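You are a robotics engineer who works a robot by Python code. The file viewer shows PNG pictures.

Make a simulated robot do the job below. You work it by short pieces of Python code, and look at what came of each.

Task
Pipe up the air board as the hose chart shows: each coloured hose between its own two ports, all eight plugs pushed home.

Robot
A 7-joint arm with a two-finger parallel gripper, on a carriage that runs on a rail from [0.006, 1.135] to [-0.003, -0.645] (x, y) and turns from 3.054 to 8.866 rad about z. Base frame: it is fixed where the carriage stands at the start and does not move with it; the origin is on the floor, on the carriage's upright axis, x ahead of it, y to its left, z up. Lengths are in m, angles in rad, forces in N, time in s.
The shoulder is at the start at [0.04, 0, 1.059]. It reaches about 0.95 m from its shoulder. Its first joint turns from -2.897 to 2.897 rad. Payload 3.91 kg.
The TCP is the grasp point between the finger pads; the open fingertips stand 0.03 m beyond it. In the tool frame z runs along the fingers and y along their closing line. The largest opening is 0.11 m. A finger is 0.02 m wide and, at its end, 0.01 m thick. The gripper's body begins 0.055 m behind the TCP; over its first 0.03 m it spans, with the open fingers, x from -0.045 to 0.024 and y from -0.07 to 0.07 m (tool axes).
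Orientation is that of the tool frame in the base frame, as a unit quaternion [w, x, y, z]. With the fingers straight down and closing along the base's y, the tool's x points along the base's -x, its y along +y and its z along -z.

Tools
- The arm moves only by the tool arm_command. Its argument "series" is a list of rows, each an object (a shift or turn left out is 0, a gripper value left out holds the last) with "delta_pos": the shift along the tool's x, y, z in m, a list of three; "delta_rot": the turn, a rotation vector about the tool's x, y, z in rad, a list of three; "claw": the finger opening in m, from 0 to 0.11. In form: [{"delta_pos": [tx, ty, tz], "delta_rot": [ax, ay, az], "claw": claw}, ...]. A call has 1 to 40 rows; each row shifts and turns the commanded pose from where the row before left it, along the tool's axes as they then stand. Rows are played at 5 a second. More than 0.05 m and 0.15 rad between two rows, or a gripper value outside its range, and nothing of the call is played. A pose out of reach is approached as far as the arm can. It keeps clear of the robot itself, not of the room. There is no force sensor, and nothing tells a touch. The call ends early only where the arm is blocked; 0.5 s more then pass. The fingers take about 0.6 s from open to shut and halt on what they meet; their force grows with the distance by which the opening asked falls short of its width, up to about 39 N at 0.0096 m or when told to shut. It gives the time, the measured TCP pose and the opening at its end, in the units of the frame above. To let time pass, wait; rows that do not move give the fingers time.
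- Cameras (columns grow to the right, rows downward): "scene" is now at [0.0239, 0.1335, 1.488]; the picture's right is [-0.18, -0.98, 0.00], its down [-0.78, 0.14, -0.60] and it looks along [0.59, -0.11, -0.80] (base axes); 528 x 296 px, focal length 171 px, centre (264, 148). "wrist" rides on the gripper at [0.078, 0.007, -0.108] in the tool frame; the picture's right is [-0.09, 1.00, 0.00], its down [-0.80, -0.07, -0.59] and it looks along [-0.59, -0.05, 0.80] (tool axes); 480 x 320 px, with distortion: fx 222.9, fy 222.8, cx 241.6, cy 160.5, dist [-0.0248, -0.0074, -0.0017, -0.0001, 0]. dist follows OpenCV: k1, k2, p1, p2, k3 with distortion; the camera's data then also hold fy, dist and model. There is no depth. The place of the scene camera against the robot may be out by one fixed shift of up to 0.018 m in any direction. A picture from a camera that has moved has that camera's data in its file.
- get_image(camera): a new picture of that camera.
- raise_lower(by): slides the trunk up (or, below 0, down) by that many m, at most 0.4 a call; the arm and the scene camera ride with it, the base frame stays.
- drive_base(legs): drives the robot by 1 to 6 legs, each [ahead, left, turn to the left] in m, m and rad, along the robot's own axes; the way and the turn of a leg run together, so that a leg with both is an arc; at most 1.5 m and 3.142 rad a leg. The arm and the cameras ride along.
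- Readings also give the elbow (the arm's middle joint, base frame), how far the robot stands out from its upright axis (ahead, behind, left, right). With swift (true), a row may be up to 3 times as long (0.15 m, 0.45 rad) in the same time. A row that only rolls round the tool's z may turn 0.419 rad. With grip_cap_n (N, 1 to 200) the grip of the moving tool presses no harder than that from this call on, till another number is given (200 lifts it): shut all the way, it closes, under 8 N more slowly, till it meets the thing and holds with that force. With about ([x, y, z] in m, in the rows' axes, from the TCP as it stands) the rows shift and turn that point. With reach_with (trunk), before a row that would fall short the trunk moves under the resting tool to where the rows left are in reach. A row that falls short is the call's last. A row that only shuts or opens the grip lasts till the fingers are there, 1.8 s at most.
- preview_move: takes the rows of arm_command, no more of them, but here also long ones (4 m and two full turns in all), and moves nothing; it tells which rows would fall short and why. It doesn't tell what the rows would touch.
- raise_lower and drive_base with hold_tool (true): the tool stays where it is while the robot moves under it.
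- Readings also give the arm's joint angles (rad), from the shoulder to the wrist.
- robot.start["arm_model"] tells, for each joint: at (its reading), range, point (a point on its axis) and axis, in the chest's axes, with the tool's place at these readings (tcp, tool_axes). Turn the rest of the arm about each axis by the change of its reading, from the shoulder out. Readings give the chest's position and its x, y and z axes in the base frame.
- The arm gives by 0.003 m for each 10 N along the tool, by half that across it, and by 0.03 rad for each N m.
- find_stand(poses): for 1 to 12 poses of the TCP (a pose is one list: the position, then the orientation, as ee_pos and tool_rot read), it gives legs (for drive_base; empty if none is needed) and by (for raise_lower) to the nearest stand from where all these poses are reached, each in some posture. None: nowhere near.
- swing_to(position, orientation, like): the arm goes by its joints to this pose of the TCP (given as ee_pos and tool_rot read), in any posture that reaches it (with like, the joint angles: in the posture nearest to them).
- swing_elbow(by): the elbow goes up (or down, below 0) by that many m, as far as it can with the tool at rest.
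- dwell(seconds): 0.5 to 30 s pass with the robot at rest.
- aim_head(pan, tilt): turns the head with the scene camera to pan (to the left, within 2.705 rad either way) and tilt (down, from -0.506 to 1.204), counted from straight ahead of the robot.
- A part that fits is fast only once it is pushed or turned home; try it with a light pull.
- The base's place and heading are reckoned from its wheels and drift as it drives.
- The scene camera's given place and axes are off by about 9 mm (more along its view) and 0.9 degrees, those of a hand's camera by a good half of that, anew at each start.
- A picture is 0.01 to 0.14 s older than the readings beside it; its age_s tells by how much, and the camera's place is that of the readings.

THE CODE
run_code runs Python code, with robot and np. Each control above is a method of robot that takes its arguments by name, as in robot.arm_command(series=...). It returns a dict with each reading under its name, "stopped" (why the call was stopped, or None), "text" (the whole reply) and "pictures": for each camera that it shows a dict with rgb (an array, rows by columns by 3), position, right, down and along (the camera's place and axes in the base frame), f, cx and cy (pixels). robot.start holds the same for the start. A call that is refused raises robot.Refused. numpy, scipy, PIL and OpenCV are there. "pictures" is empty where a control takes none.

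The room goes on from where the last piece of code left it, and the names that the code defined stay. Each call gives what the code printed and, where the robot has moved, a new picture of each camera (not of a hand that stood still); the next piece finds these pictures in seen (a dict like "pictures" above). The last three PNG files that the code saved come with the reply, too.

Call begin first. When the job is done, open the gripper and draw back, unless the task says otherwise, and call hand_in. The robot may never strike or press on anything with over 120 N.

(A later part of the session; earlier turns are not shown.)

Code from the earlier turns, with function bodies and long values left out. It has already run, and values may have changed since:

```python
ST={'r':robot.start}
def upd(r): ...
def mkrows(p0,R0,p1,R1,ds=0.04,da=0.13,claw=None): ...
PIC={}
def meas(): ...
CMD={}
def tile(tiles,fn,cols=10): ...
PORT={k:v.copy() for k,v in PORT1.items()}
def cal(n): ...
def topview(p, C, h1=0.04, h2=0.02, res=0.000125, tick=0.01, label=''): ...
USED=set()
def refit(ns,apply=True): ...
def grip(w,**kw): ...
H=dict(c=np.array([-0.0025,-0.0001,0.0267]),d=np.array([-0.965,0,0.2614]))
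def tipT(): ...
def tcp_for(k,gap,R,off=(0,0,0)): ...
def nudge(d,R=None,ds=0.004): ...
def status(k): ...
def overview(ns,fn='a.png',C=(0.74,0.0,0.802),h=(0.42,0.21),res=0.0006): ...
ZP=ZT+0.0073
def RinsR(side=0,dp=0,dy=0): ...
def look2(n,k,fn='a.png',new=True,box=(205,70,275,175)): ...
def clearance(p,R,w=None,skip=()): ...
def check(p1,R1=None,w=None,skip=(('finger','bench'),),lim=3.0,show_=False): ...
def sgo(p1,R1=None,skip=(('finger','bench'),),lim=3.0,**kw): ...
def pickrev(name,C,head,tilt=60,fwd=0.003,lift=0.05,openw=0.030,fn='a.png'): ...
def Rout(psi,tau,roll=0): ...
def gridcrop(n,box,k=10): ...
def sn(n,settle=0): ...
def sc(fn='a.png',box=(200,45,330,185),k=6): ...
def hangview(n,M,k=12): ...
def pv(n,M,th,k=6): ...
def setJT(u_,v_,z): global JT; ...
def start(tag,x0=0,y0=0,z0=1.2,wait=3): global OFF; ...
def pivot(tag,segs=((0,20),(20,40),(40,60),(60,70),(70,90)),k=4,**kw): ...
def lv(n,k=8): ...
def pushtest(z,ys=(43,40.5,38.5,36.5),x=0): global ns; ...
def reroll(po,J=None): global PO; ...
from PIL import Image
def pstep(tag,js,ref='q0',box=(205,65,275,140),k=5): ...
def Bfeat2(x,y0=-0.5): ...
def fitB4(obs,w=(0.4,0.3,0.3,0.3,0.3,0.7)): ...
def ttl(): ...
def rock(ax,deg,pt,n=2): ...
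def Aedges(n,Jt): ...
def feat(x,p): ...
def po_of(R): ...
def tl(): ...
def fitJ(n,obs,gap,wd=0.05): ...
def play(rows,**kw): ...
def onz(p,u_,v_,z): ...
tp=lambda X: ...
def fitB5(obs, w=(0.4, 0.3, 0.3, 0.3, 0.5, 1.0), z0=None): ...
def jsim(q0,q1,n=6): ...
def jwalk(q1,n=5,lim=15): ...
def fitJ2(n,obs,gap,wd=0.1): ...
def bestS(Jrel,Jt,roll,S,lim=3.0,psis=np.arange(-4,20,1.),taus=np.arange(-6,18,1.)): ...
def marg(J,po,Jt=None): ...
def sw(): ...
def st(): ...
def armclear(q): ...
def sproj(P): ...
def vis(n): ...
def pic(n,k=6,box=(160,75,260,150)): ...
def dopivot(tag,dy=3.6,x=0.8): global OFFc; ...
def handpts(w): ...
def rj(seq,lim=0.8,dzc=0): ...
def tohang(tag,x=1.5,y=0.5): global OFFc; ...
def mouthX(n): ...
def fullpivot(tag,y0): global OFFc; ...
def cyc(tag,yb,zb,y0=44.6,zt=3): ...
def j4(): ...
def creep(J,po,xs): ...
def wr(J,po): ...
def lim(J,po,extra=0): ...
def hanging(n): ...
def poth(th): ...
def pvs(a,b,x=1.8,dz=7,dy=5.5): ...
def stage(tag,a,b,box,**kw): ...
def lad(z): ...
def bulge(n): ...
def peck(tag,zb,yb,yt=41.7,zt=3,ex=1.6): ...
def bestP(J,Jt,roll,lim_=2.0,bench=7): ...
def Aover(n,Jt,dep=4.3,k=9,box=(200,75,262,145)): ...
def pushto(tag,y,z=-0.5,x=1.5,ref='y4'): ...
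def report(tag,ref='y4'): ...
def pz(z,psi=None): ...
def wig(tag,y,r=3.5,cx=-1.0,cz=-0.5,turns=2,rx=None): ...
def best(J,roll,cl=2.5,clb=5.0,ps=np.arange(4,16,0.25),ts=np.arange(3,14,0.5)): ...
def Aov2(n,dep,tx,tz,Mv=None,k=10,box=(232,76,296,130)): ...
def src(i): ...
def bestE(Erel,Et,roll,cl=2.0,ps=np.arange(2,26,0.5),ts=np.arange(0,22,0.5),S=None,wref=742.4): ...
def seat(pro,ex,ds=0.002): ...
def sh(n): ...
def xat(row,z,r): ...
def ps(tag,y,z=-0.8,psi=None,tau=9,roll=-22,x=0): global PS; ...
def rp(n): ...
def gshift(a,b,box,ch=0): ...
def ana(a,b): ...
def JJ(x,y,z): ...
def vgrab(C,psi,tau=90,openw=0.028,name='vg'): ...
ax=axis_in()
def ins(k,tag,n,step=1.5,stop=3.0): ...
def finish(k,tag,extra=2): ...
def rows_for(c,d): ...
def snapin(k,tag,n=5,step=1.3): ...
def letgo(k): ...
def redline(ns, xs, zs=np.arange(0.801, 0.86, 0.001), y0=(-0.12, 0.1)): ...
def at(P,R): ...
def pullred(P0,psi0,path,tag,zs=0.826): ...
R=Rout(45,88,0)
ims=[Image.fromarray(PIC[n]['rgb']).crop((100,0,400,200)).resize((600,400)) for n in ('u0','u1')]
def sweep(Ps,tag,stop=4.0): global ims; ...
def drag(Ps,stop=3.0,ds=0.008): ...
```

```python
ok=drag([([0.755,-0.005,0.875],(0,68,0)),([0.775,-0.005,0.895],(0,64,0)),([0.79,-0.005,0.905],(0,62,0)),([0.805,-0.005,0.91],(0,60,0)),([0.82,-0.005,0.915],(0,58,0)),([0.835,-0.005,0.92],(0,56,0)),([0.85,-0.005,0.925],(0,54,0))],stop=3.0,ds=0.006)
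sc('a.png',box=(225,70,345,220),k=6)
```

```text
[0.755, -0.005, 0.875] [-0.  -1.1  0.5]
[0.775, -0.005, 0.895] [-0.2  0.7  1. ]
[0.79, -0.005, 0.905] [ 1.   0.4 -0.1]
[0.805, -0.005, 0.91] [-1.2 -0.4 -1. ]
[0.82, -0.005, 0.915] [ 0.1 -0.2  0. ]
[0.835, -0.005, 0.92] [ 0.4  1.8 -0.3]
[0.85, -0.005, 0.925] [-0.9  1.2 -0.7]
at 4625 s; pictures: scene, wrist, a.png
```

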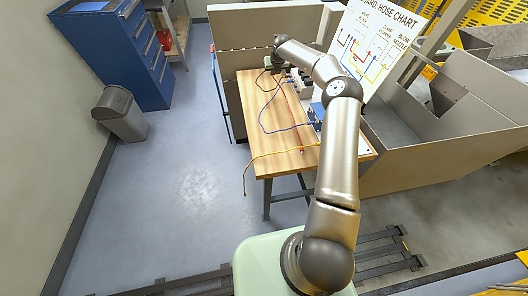

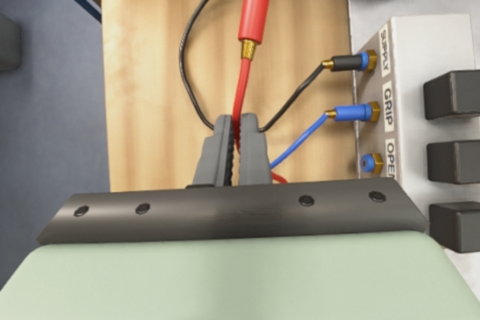

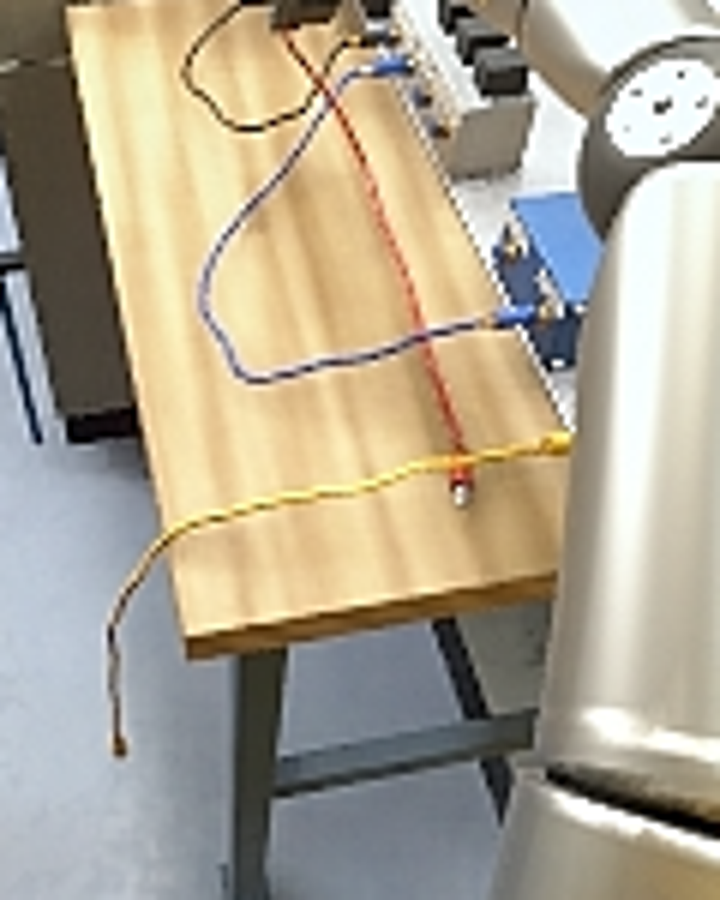

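```python
ok=drag([([0.868,-0.005,0.935],(0,48,0)),([0.886,-0.005,0.945],(0,42,0)),([0.904,-0.005,0.955],(0,36,0)),([0.92,-0.005,0.965],(0,31,0)),([0.935,-0.005,0.975],(0,26,0)),([0.948,-0.005,0.99],(0,21,0)),([0.958,-0.005,1.01],(0,17,0))],stop=3.0,ds=0.006)
st(); sc('a.png',box=(225,60,345,200),k=6)
```

```text
[0.868, -0.005, 0.935] [-0.2  0.7 -1.5]
[0.886, -0.005, 0.945] [ 0.9  0.6 -1.6]
[0.904, -0.005, 0.955] [ 0.2  0.4 -1.1]
[0.92, -0.005, 0.965] [-0.3  0.7 -1.2]
[0.935, -0.005, 0.975] [-0.3  0.5 -1.2]
[0.948, -0.005, 0.99] [-0.5 -0.9 -1.3]
[0.958, -0.005, 1.01] [-0.6 -1.5 -1.2]
J [-48.  117.5 148.9] cmd [-47.4 119.1 150.3] po [ 0.2 17.2 -0. ] q [ 0.36  1.12  0.7   0.78  1.75 -0.18  0.79] sw 713.3 [0.0009 0.0743 0.9691]
at 4634 s; pictures: scene, wrist, a.png
```

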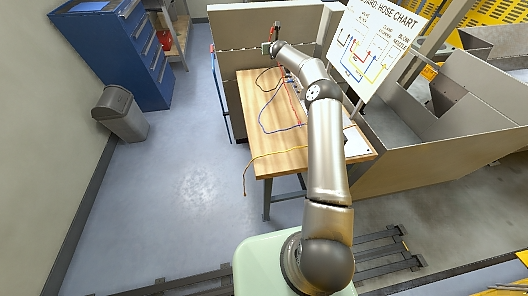

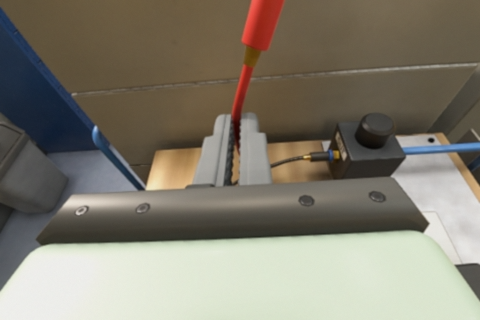

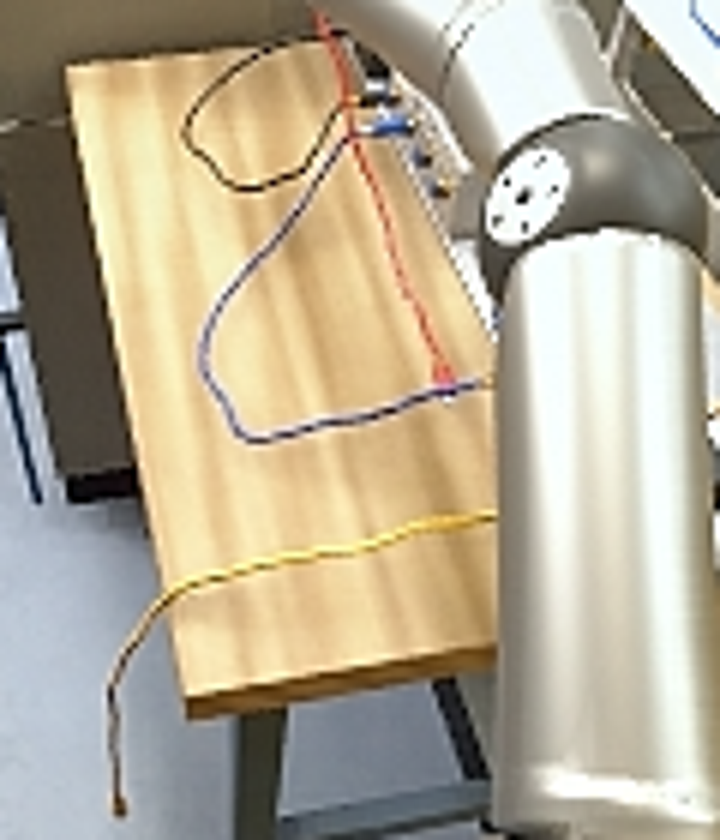

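```python
ok=drag([([0.955,0.01,1.06],(6,17,0)),([0.93,0.06,1.08],(12,24,0)),([0.88,0.12,1.05],(18,35,0)),([0.82,0.14,0.98],(28,48,0))],stop=4.0,ds=0.012); st(); sc('b.png',box=(225,60,345,200),k=6)
if ok: drag([([0.78,0.11,0.91],(45,58,0)),([0.745,0.07,0.86],(62,62,0)),([0.735,0.05,0.825],(70,62,0))],stop=4.0,ds=0.01)
st(); sc('a.png',box=(225,60,345,200),k=6)
```

```text
[0.955, 0.01, 1.06] [-0.1  1.2 -0.8]
[0.93, 0.06, 1.08] [0.3 1.6 0.7]
[0.88, 0.12, 1.05] [1.5 1.1 0.8]
[0.82, 0.14, 0.98] [-0.8 -0.4 -0.3]
J [-201.8  247.1   97.3] cmd [-200.8  247.6   97.7] po [28.3 48.2 -0.2] q [ 0.09  0.89  0.65  1.02  1.95 -1.02  1.22] sw 683.4 [0.0009 0.0743 0.9691]
[0.78, 0.11, 0.91] [-0.3  1.2 -0.2]
[0.745, 0.07, 0.86] [-0.3  1.  -1.3]
[0.735, 0.05, 0.825] [-1.3  1.9  0.4]
J [-309.2  151.5  -64.7] cmd [-307.8  149.3  -64.9] po [70.  62.4 -0.3] q [ 0.16  0.99  0.54  1.14  2.13 -1.2   1.81] sw 663.4 [0.0009 0.0743 0.9691]
at 4647 s; pictures: scene, wrist, b.png, a.png
```

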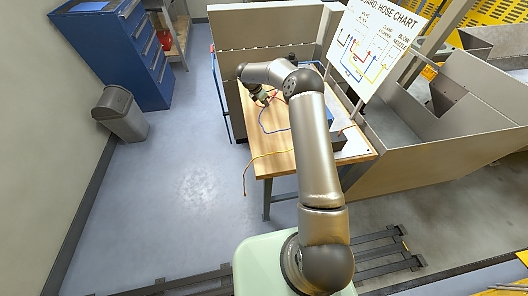

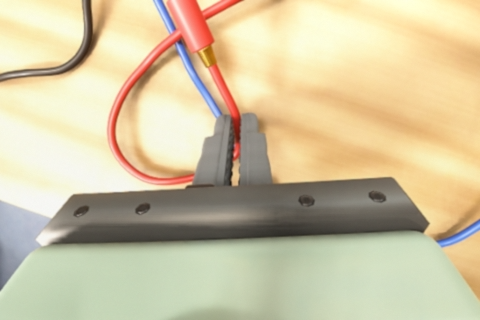

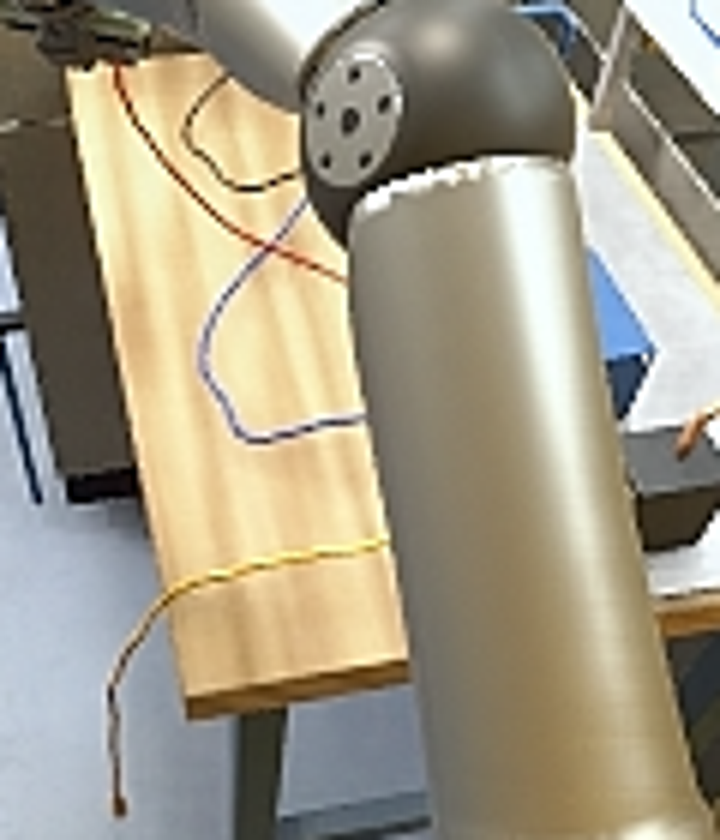

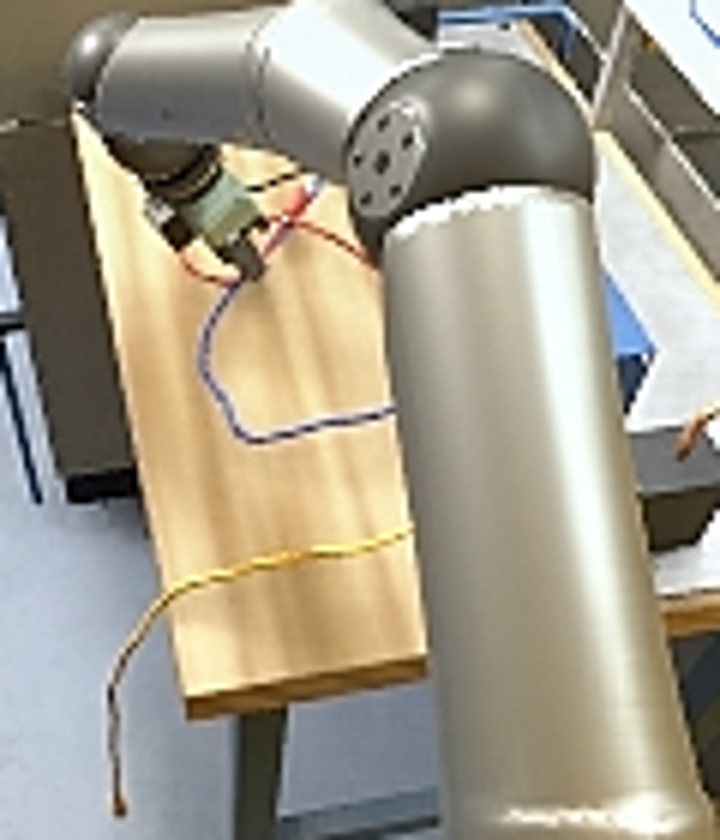

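```python
drag([([0.69,0.065,0.845],(75,62,0)),([0.63,0.065,0.84],(80,66,0)),([0.595,0.06,0.83],(82,72,0))],stop=4.0,ds=0.01); sn('w1')
sc('a.png',box=(225,60,345,200),k=6)
```

```text
[0.69, 0.065, 0.845] [-1.9  0.7 -0.4]
[0.63, 0.065, 0.84] [-0.6  0.6  0.9]
[0.595, 0.06, 0.83] [-1.9  1.6  1.5]
at 4652 s; pictures: scene, wrist, a.png
```

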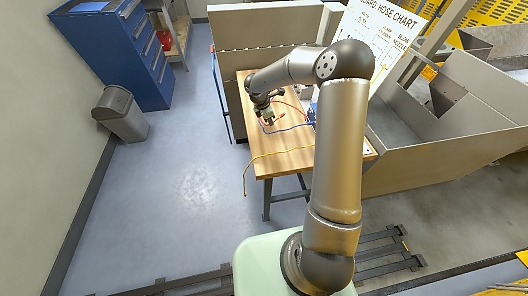

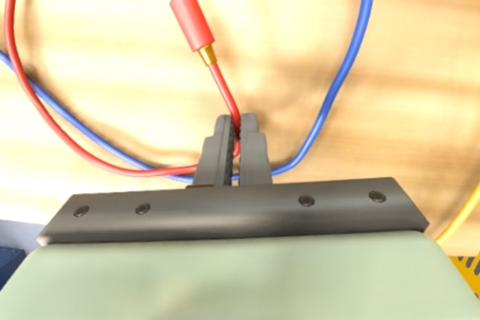

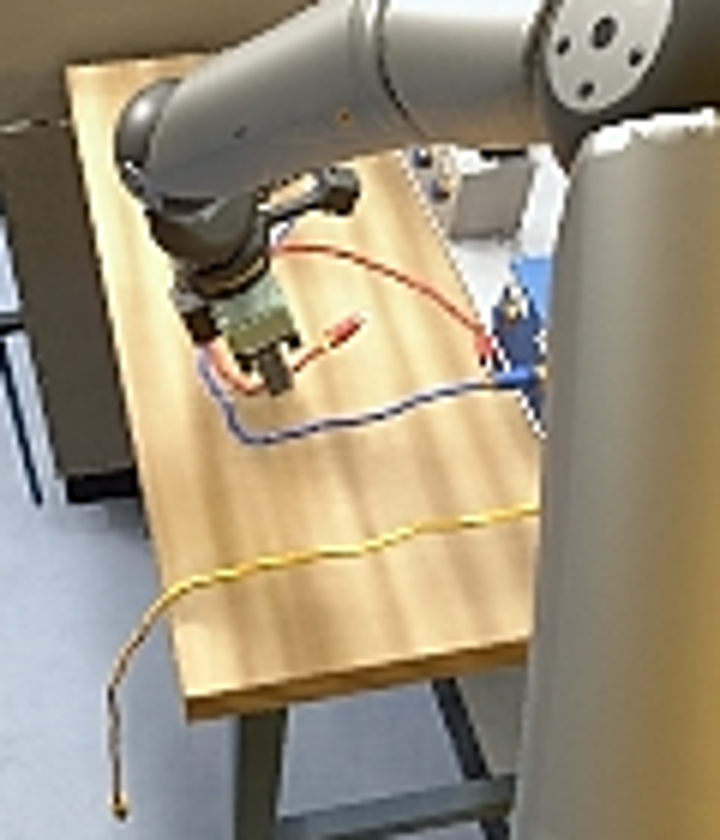

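```python
drag([([0.595,0.06,0.815],(82,84,0)),([0.595,0.06,0.8095],(82,88,0))],stop=4.0,ds=0.005)
grip(0.016); upd(robot.dwell(seconds=0.6)); grip(0.04); upd(robot.dwell(seconds=0.6)); sn('w2'); sgo(CMD['p']+[0,0,0.02],ds=0.005); sgo(CMD['p']+[0,0,0.04],ds=0.012); sn('w3')
sgo([0.65,0.0,0.96],Rout(60,85,0),ds=0.02,claw=0.11); sn('w4')
sgo([0.70,-0.02,0.96],Rout(0,85,0),ds=0.02); sn('w5')
overview(['w4','w5'],'a.png',C=(0.68,0.0,0.803),h=(0.22,0.19),res=0.00035)
```

```text
[0.595, 0.06, 0.815] [-0.1  1.6  1.1]
[0.595, 0.06, 0.8095] [-0.   0.6  0.6]
at 4663 s; pictures: scene, wrist, a.png
```

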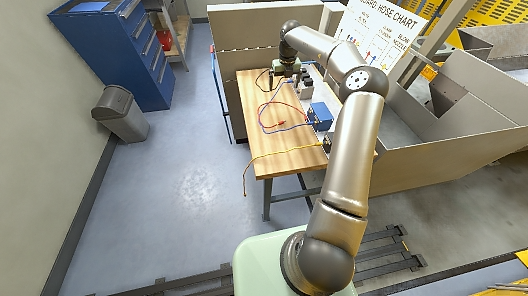

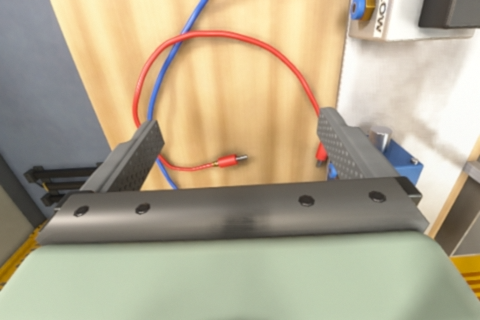

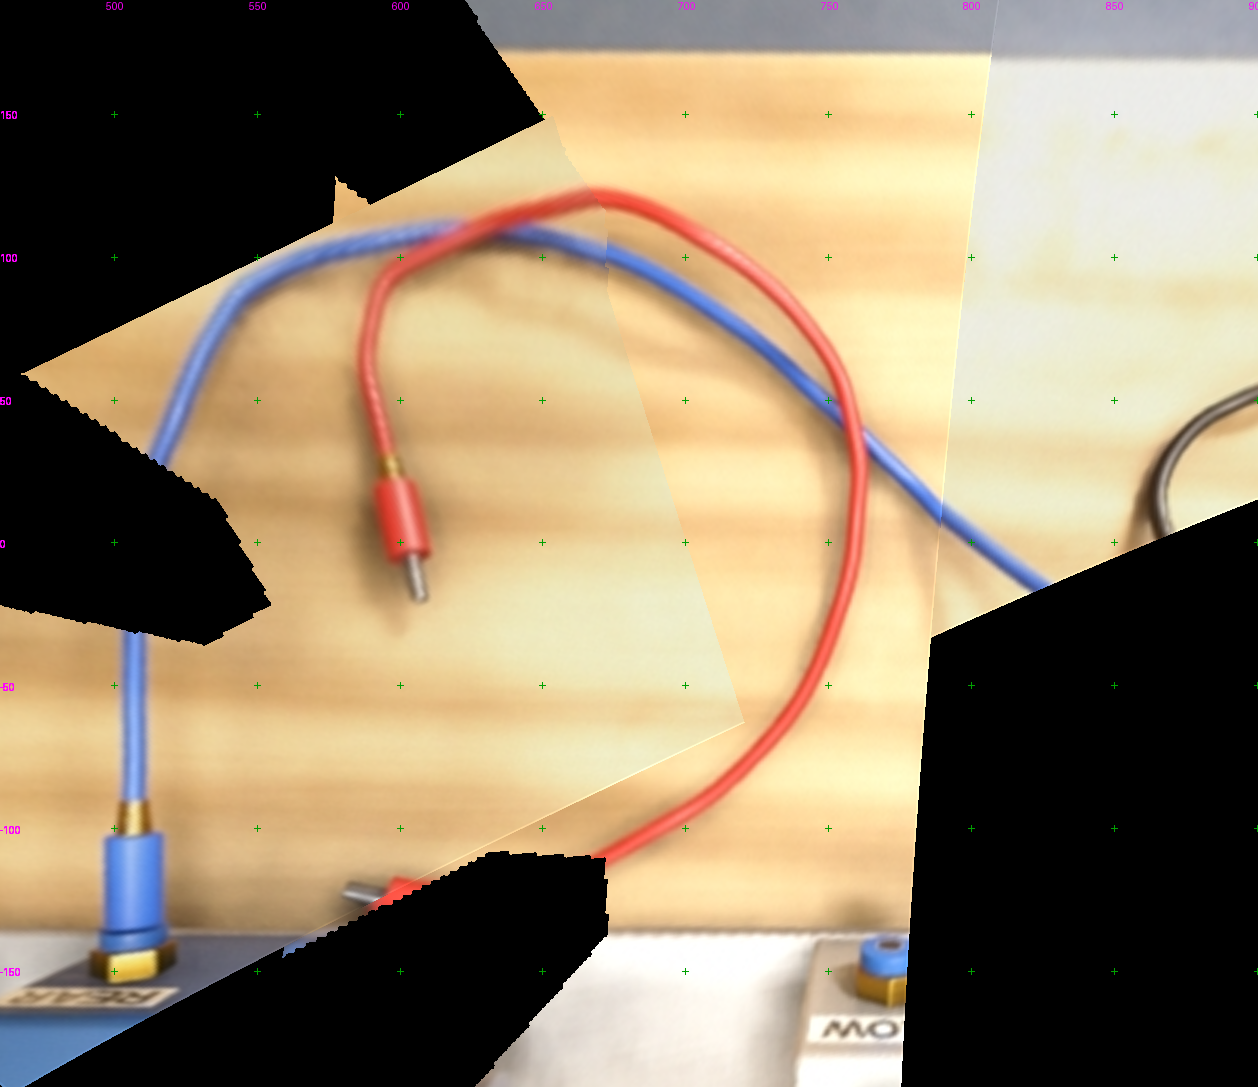

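```python
sgo([0.63,0.01,0.92],Rout(45,70,0),ds=0.025,claw=0.04); sgo([0.596,0.032,0.868],Rout(78,50,0),ds=0.02); sn('x0'); st()
tile([topview(cal(n),[0.60,0.005,ZP],0.035,0.04,0.000125) for n in ('x0','w4')],'a.png',2)
```

```text
J [-446.1  111.6  -32.1] cmd [-446.   110.1  -31.7] po [78.1 49.9  0.1] q [ 0.21  0.7   0.52  1.73  1.97 -1.19  2.28] sw 537.8 [0.001  0.0757 0.9706]
at 4667 s; pictures: scene, wrist, a.png
```

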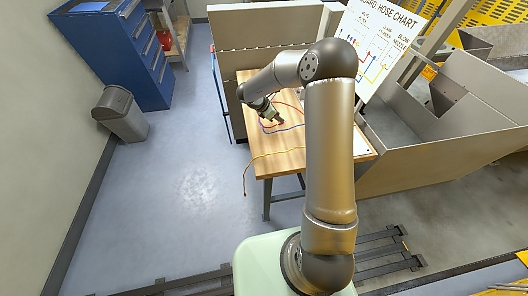

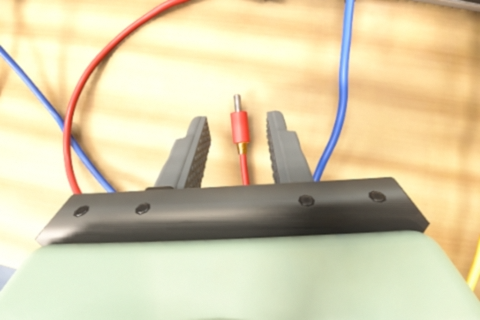

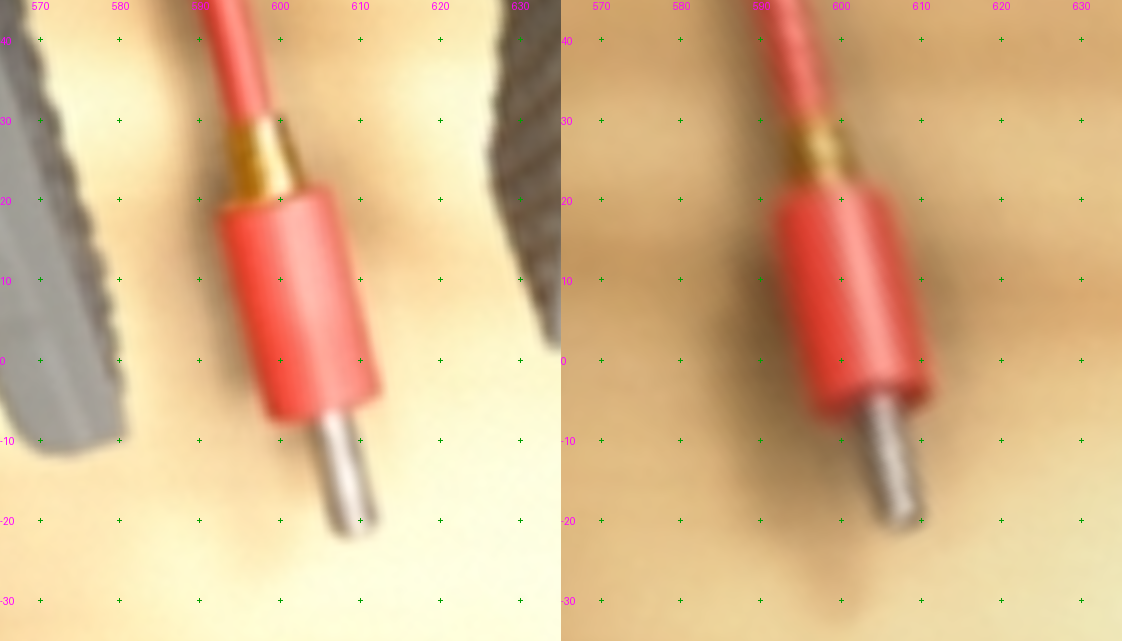

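```python
pickrev('rf',[0.6022,0.0072],-76.5,tilt=40,fwd=-0.003,lift=0.045,fn='b.png'); H['c']=H['c']-0.0008*H['d']
R=RinsR(0); print(clearance(tcp_for('FRONT',-0.016,R),R)[:4])
sgo(tcp_for('FRONT',0.05,R,(0,0,0.012)),R,ds=0.015,da=0.08); sn('f0')
sgo(tcp_for('FRONT',0.03,R,(0,0,0.002)),R,ds=0.01); sn('f1')
sgo(tcp_for('FRONT',0.014,R),R,ds=0.006); sn('f2'); st()
x=refit(['w5','f0','f1','f2'],apply=False)
e,s_=look2('f2','FRONT',new=False,box=(205,55,275,160))
```

```text
clear at grasp [(43.3, 'body', 'bench'), (86.7, 'wrist', 'bench')]
w 0.0134
c [-0.003   0.0004  0.029 ] d [0.7665 0.0037 0.6422]
[(1.5, 'finger', 'cFRONT'), (17.5, 'finger', 'cyl'), (36.5, 'finger', 'rod'), (37.6, 'finger', 'pREAR')]
J [-445.6   13.5  -24.4] cmd [-447.1   13.9  -25.2] po [90.  50.2 -0.1] q [ 0.33  0.73  0.46  1.61  2.04 -1.22  2.21] sw 568.3 [0.001  0.0759 0.9703]
refit [('f0', 'FRONT'), ('f1', 'FRONT'), ('f2', 'FRONT')] shift mm [ 0.7  0.8 -0.2] yaw deg -0.0 cost 1.1
f2 tip-port [ 2.  13.4  1.1] bore at [ 0.9  0.  -1.1] s 0.91 tip-bore [ 1.  13.4  2.1] axis err deg [ 0.2  0.  -0.2]
at 4675 s; pictures: scene, wrist, b.png, a.png
```

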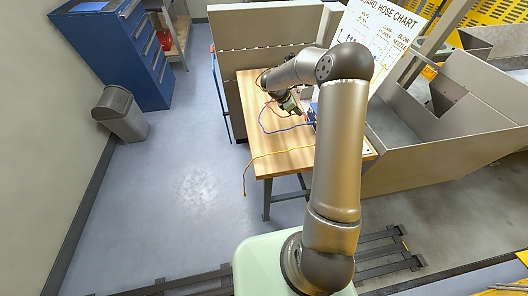

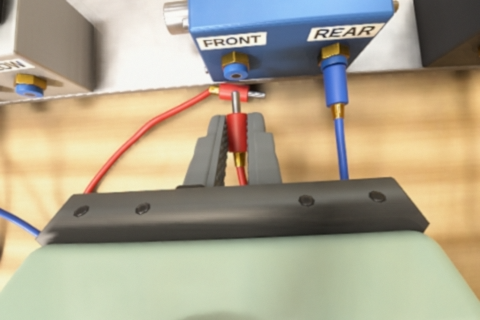

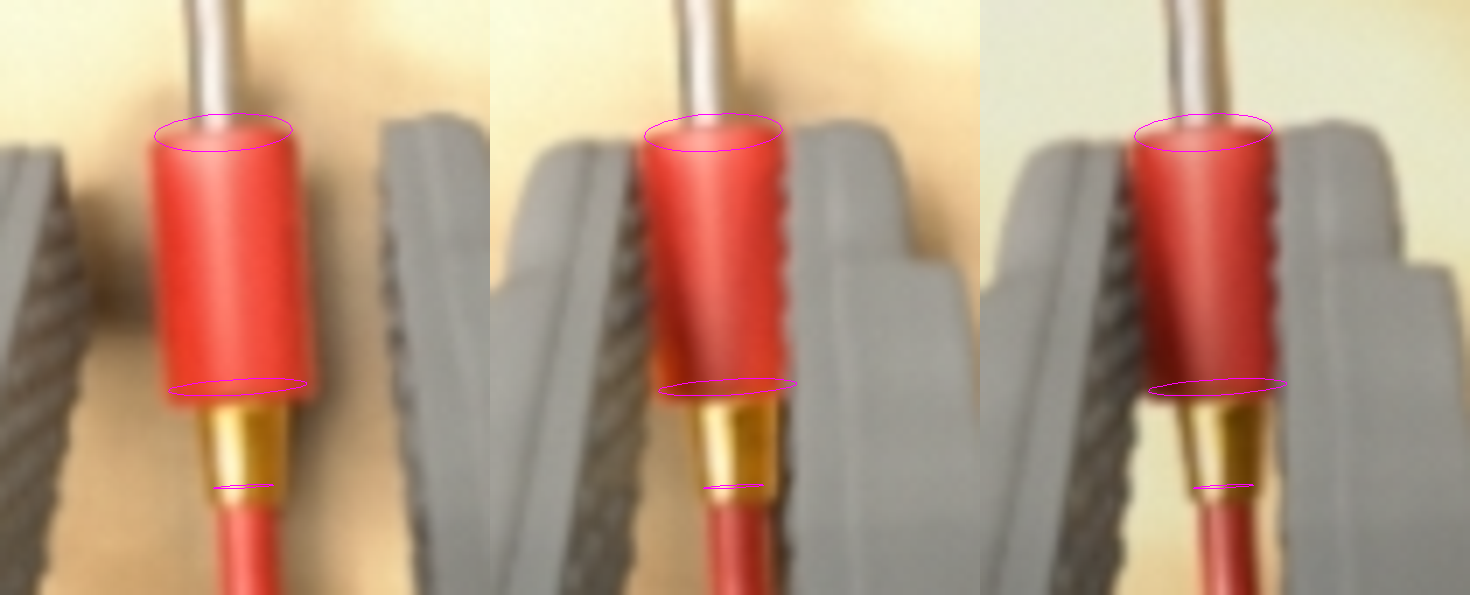

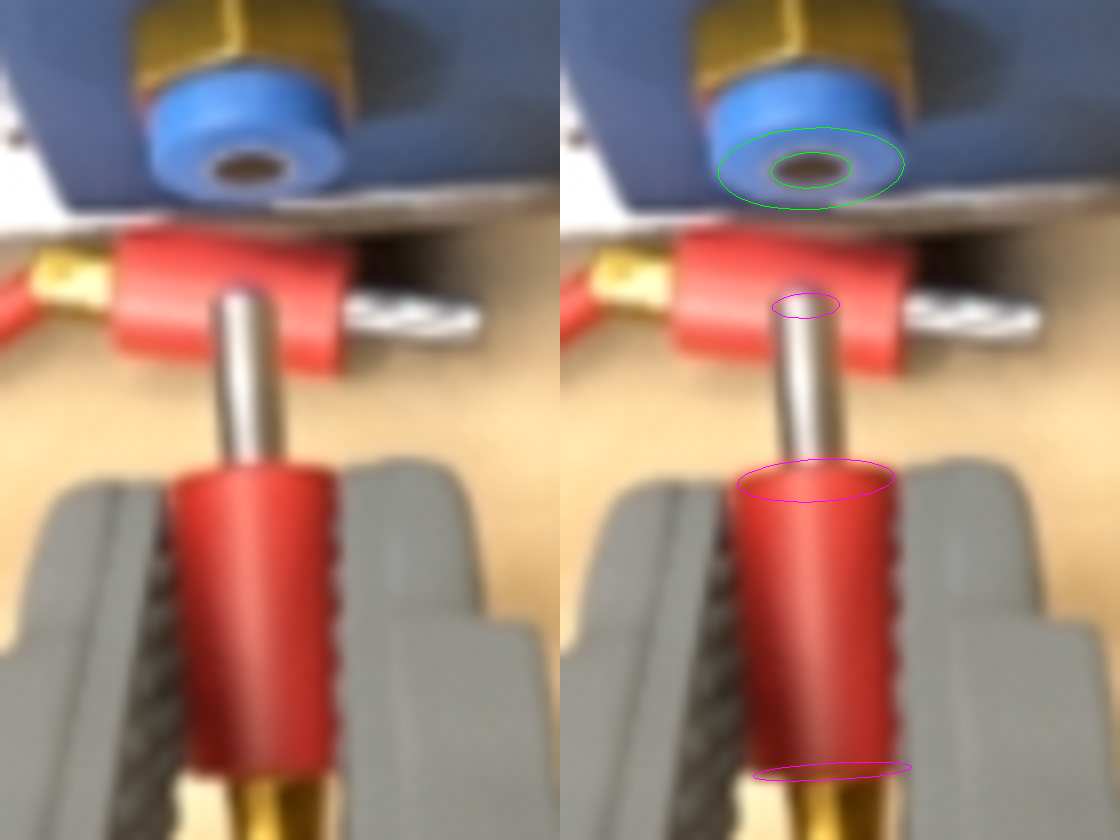

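```python
PORT['FRONT']=PORT['FRONT']+np.array([0.0007,0.0006,-0.0002])
nudge([-0.0008,-0.009,-0.002],ds=0.004); e,s_=look2('f3','FRONT',fn=None); nudge([-0.5*e[0],0,0]); BI=(212,72,262,125)
ins('FRONT','ka',8)
```

```text
f3 tip-port [-1.2  5.9 -1.2] bore at [-0.2  0.  -2.6] s 0.84 tip-bore [-1.   5.9  1.4] axis err deg [ 0.2  0.  -0.2]
tip meas [-1.1  2.6 -0.1] cmd [-0.5  2.7 -1.5] lag [-0.7 -0.2  1.5] rot [0.12 0.04 0.06] w 0.0134
tip meas [-1.8  0.7  0.8] cmd [-0.5  1.2 -1.5] lag [-1.3 -0.5  2.4] rot [0.08 0.02 0.15] w 0.0134
tip meas [-2.2 -0.2 -1.4] cmd [-0.5 -0.3 -1.5] lag [-1.7  0.1  0.1] rot [0.15 0.1  0.12] w 0.0134
tip meas [-1.4 -1.3 -0.8] cmd [-0.5 -1.8 -1.5] lag [-0.9  0.5  0.7] rot [0.2  0.07 0.1 ] w 0.0134
tip meas [-1.5 -1.4 -1.4] cmd [-0.5 -3.3 -1.5] lag [-1.   1.9  0.1] rot [0.34 0.15 0.05] w 0.0134
tip meas [-2.3 -1.8 -1.1] cmd [-0.5 -4.8 -1.5] lag [-1.8  2.9  0.5] rot [0.34 0.11 0.04] w 0.0134
tip meas [-2.  -1.  -1.5] cmd [-0.5 -6.3 -1.5] lag [-1.5  5.2  0. ] rot [0.62 0.08 0.34] w 0.0134
at 4681 s; pictures: scene, wrist, a.png
```

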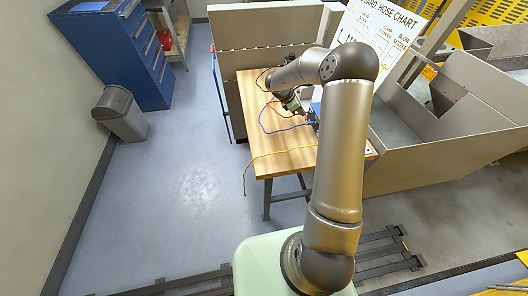

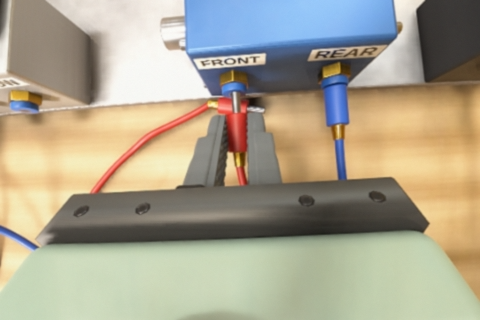

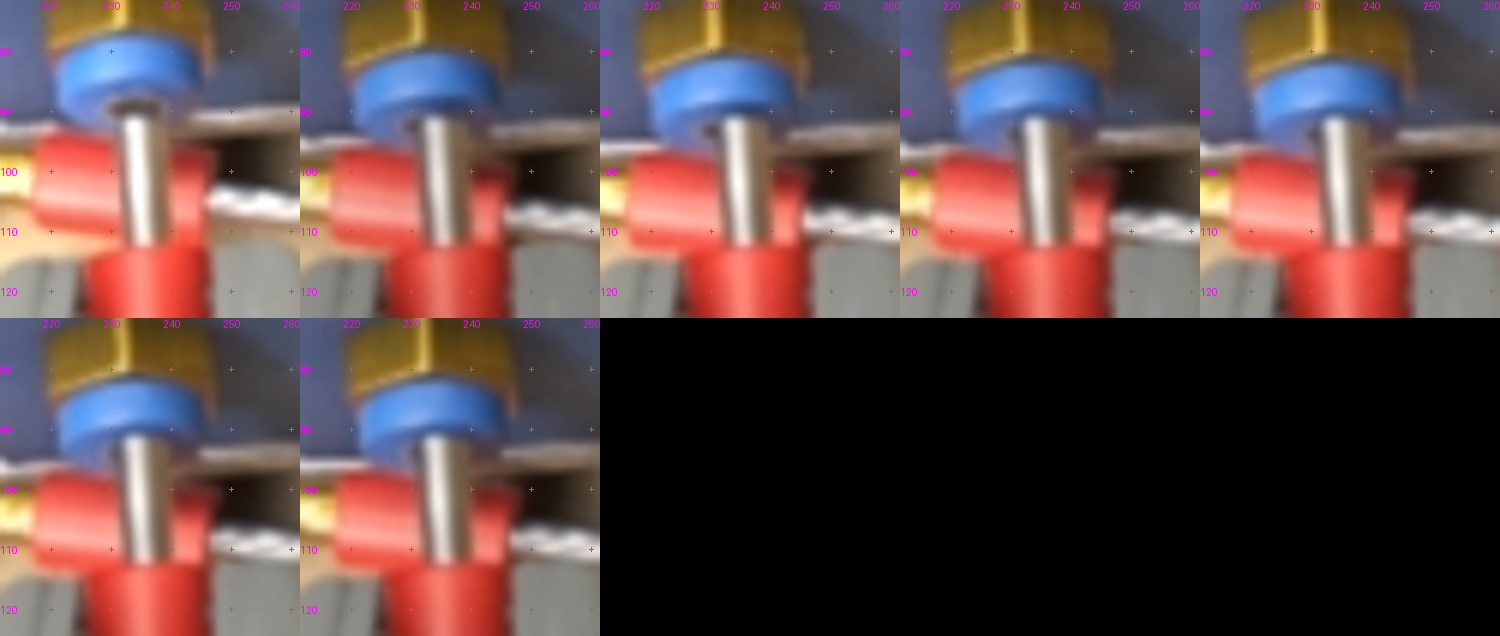

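```python
nudge(-ax*0.009,ds=0.003)
up=np.array([np.sin(np.radians(40)),0,-np.cos(np.radians(40))]); t_=np.radians(35)
H.update(c=H['c']+0.0011*up,d=np.array([np.cos(t_),0,np.sin(t_)]))
R=RinsR(0); T=tcp_for('FRONT',0.004,R,(0.0008,0,-0.0004)); nudge(T-CMD['p'],R,ds=0.003); e,s_=look2('f4','FRONT',box=(205,60,275,160),fn='b.png')
ins('FRONT','kb',8)
```

```text
f4 tip-port [-1.1  3.4  0.4] bore at [-1.4  0.  -1.5] s 0.55 tip-bore [0.2 3.4 1.9] axis err deg [-0.2  0.  -0. ]
tip meas [-0.   2.2 -0.1] cmd [ 0.8  2.5 -0.4] lag [-0.8 -0.3  0.3] rot [ 0.04  0.08 -0.13] w 0.0134
tip meas [-0.3  0.8  1.1] cmd [ 0.8  1.  -0.4] lag [-1.1 -0.2  1.5] rot [-0.01 -0.08 -0.17] w 0.0134
tip meas [-0.6 -0.2  0.3] cmd [ 0.8 -0.5 -0.4] lag [-1.4  0.3  0.7] rot [ 0.06  0.02 -0.02] w 0.0134
tip meas [-0.8 -0.5 -0.1] cmd [ 0.8 -2.  -0.4] lag [-1.6  1.5  0.3] rot [ 0.13 -0.02 -0.02] w 0.0134
tip meas [-0.7 -2.5 -0.9] cmd [ 0.8 -3.5 -0.4] lag [-1.4  1.  -0.5] rot [ 0.14 -0.03 -0.16] w 0.0134
tip meas [-0.4 -1.9 -2. ] cmd [ 0.8 -5.  -0.4] lag [-1.2  3.1 -1.6] rot [ 0.36  0.07 -0.02] w 0.0134
at 4685 s; pictures: scene, wrist, b.png, a.png
```

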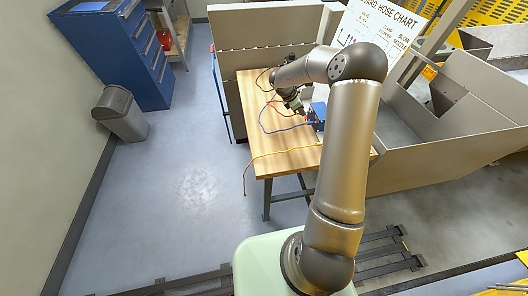

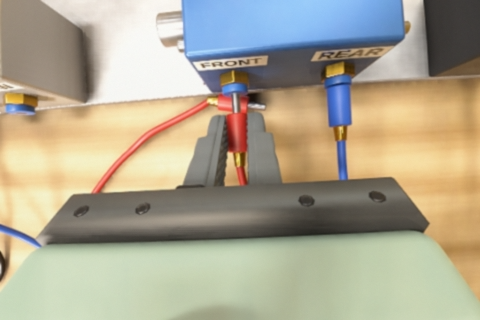

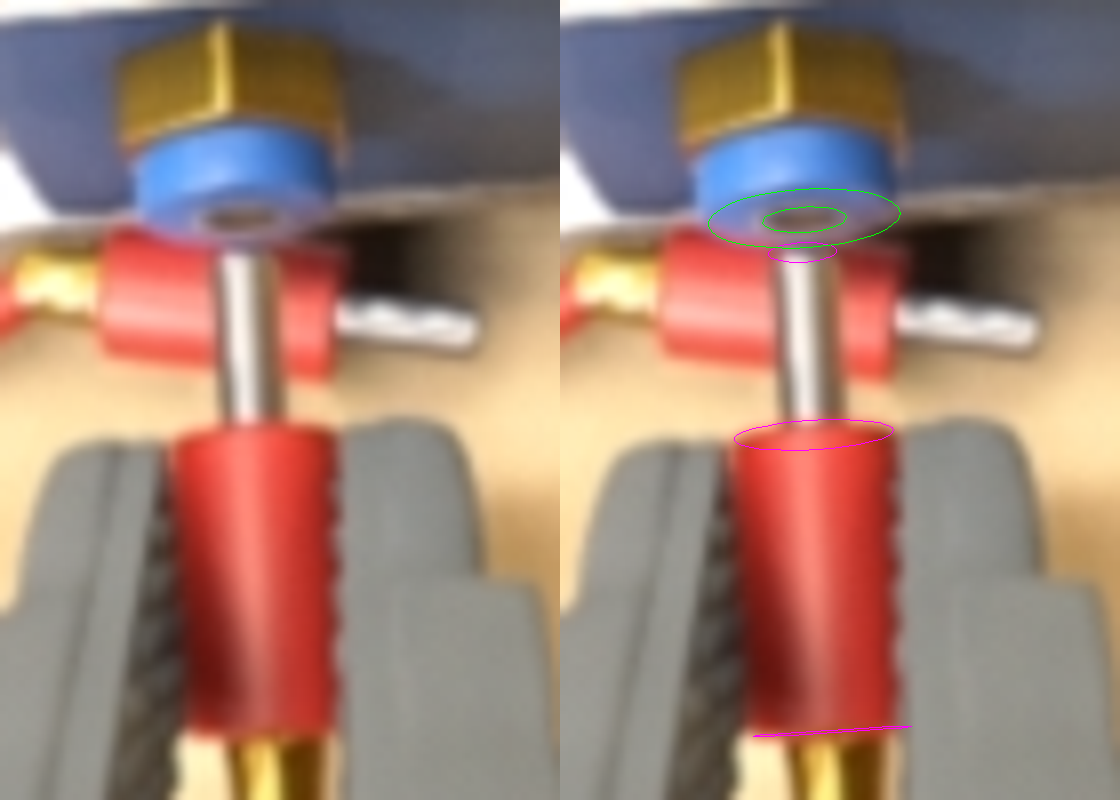

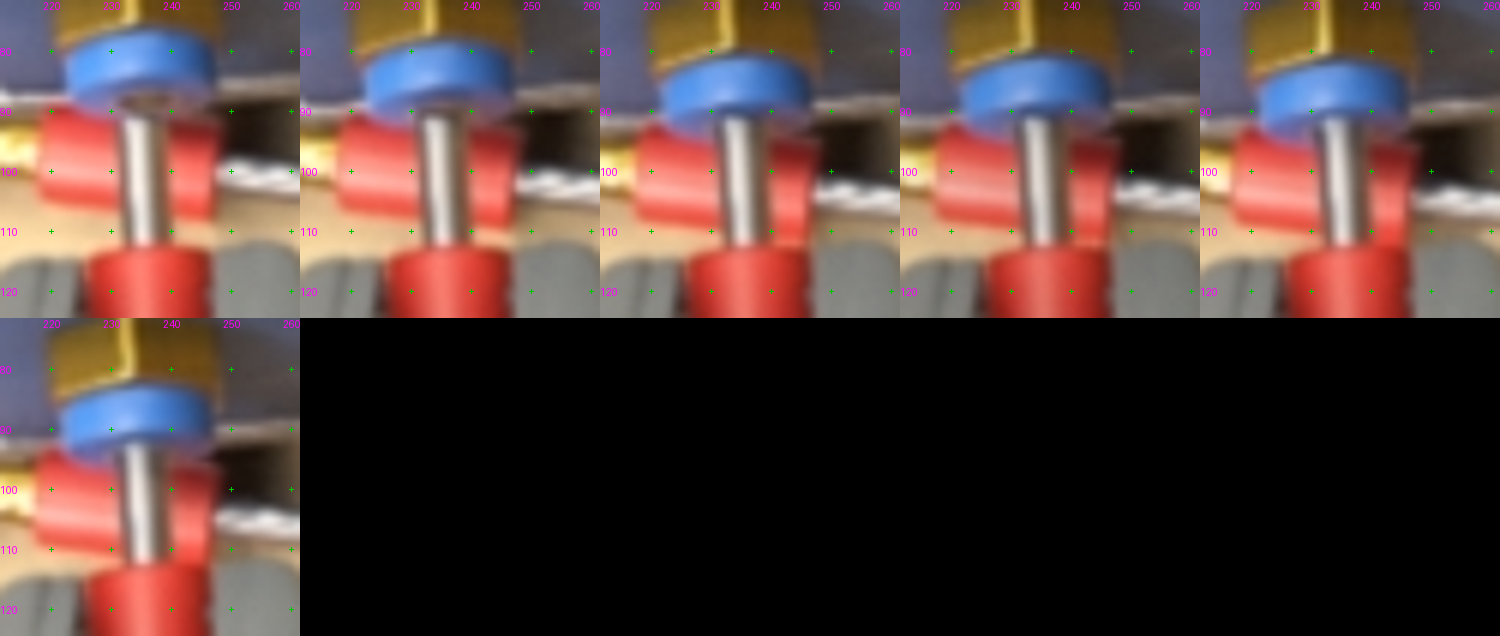

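```python
nudge([0.0003,0.0015,-0.0025],ds=0.002); sn('kc'); status('FRONT'); ins('FRONT','kd',5,stop=3.5)
```

```text
tip meas [-0.7 -4.2 -2.1] cmd [ 1.1 -3.5 -2.9] lag [-1.7 -0.7  0.8] rot [-0.03  0.05 -0.19] w 0.0134
tip meas [-0.4 -4.6 -2.5] cmd [ 1.1 -5.  -2.9] lag [-1.5  0.4  0.4] rot [-0.05 -0.02 -0.1 ] w 0.0134
tip meas [-0.5 -5.1 -2.3] cmd [ 1.1 -6.5 -2.9] lag [-1.5  1.4  0.6] rot [ 0.09 -0.18  0.08] w 0.0134
tip meas [-0.2 -5.9 -2.1] cmd [ 1.1 -8.  -2.9] lag [-1.3  2.1  0.8] rot [ 0.09 -0.14  0.05] w 0.0134
tip meas [-0.4 -7.5 -1.8] cmd [ 1.1 -9.5 -2.9] lag [-1.5  2.   1.1] rot [ 0.03 -0.02 -0.06] w 0.0134
tip meas [-0.3 -9.6 -1.8] cmd [  1.1 -11.   -2.9] lag [-1.4  1.4  1.1] rot [-0.11 -0.06 -0.14] w 0.0134
at 4689 s; pictures: scene, wrist, a.png
```

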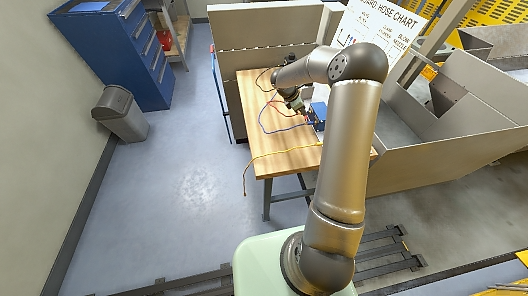

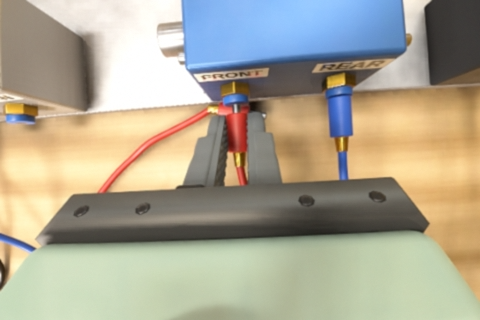

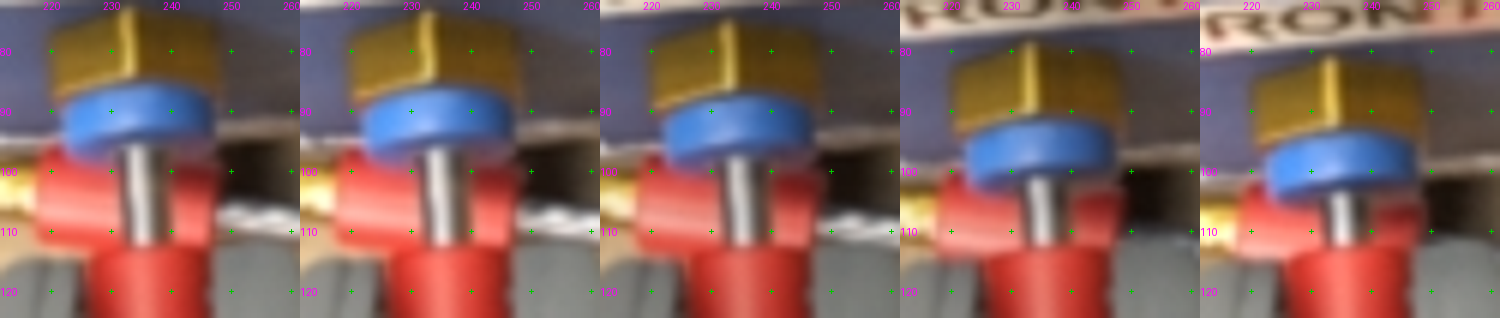

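```python
R0=CMD['R']; Pm=CMD['p']+R0@(tipT()-0.006*H['d']); R=RinsR(0,dp=2.0); T=Pm-R@(tipT()-0.006*H['d'])+[-0.0003,0,0.0005]; nudge(T-CMD['p'],R,ds=0.002); BI=(212,80,262,130)
if snapin('FRONT','ke',n=11,step=1.5): finish('FRONT','kf')
```

```text
tip meas [ -0.9 -10.2  -2.2] cmd [  0.8 -12.5  -2.6] lag [-1.7  2.3  0.4] rot [ 0.01  0.17 -0.22] w 0.0134
tip meas [  0.2 -11.2  -1.4] cmd [  0.8 -14.   -2.6] lag [-0.6  2.8  1.2] rot [-0.01  0.06 -0.1 ] w 0.0134
tip meas [ -0.1 -10.6  -2.2] cmd [  0.8 -15.5  -2.6] lag [-0.8  4.9  0.4] rot [0.22 0.2  0.09] w 0.0134
tip meas [ -0.2 -11.7  -1.9] cmd [  0.8 -17.   -2.6] lag [-1.   5.3  0.7] rot [ 0.29  0.27 -0.07] w 0.0134
tip meas [  0.1 -12.3  -1.7] cmd [  0.8 -18.5  -2.6] lag [-0.7  6.2  0.9] rot [ 0.44  0.21 -0.08] w 0.0134
tip meas [  0.  -12.5  -1.9] cmd [  0.8 -20.   -2.6] lag [-0.7  7.5  0.7] rot [ 0.52  0.2  -0.01] w 0.0134
tip meas [ -0.4 -16.1  -2.1] cmd [  0.7 -21.5  -2.6] lag [-1.2  5.4  0.5] rot [ 0.35  0.26 -0.03] w 0.0134
tip meas [ -0.3 -15.5  -2.1] cmd [  0.7 -22.7  -2.6] lag [-1.   7.2  0.5] rot [ 0.6   0.24 -0.03] w 0.0134
tip meas [ -0.3 -15.5  -2.1] cmd [  0.7 -23.9  -2.6] lag [-1.   8.4  0.5] rot [ 0.66  0.25 -0.01] w 0.0134
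tip meas [ -0.6 -16.7  -2.3] cmd [  0.8 -16.   -2.6] lag [-1.4 -0.7  0.3] rot [ 0.08  0.28 -0.24] w 0.0134
tip meas [ -1.  -17.3  -3. ] cmd [  0.8 -12.   -2.6] lag [-1.8 -5.3 -0.4] rot [-0.58  0.04 -0.18] w 0.0134
tip meas [ -1.1 -17.2  -3.2] cmd [  0.8 -16.   -2.6] lag [-1.8 -1.1 -0.6] rot [-0.27  0.25 -0.19] w 0.0134
at 4697 s; pictures: scene, wrist, b.png, a.png
```

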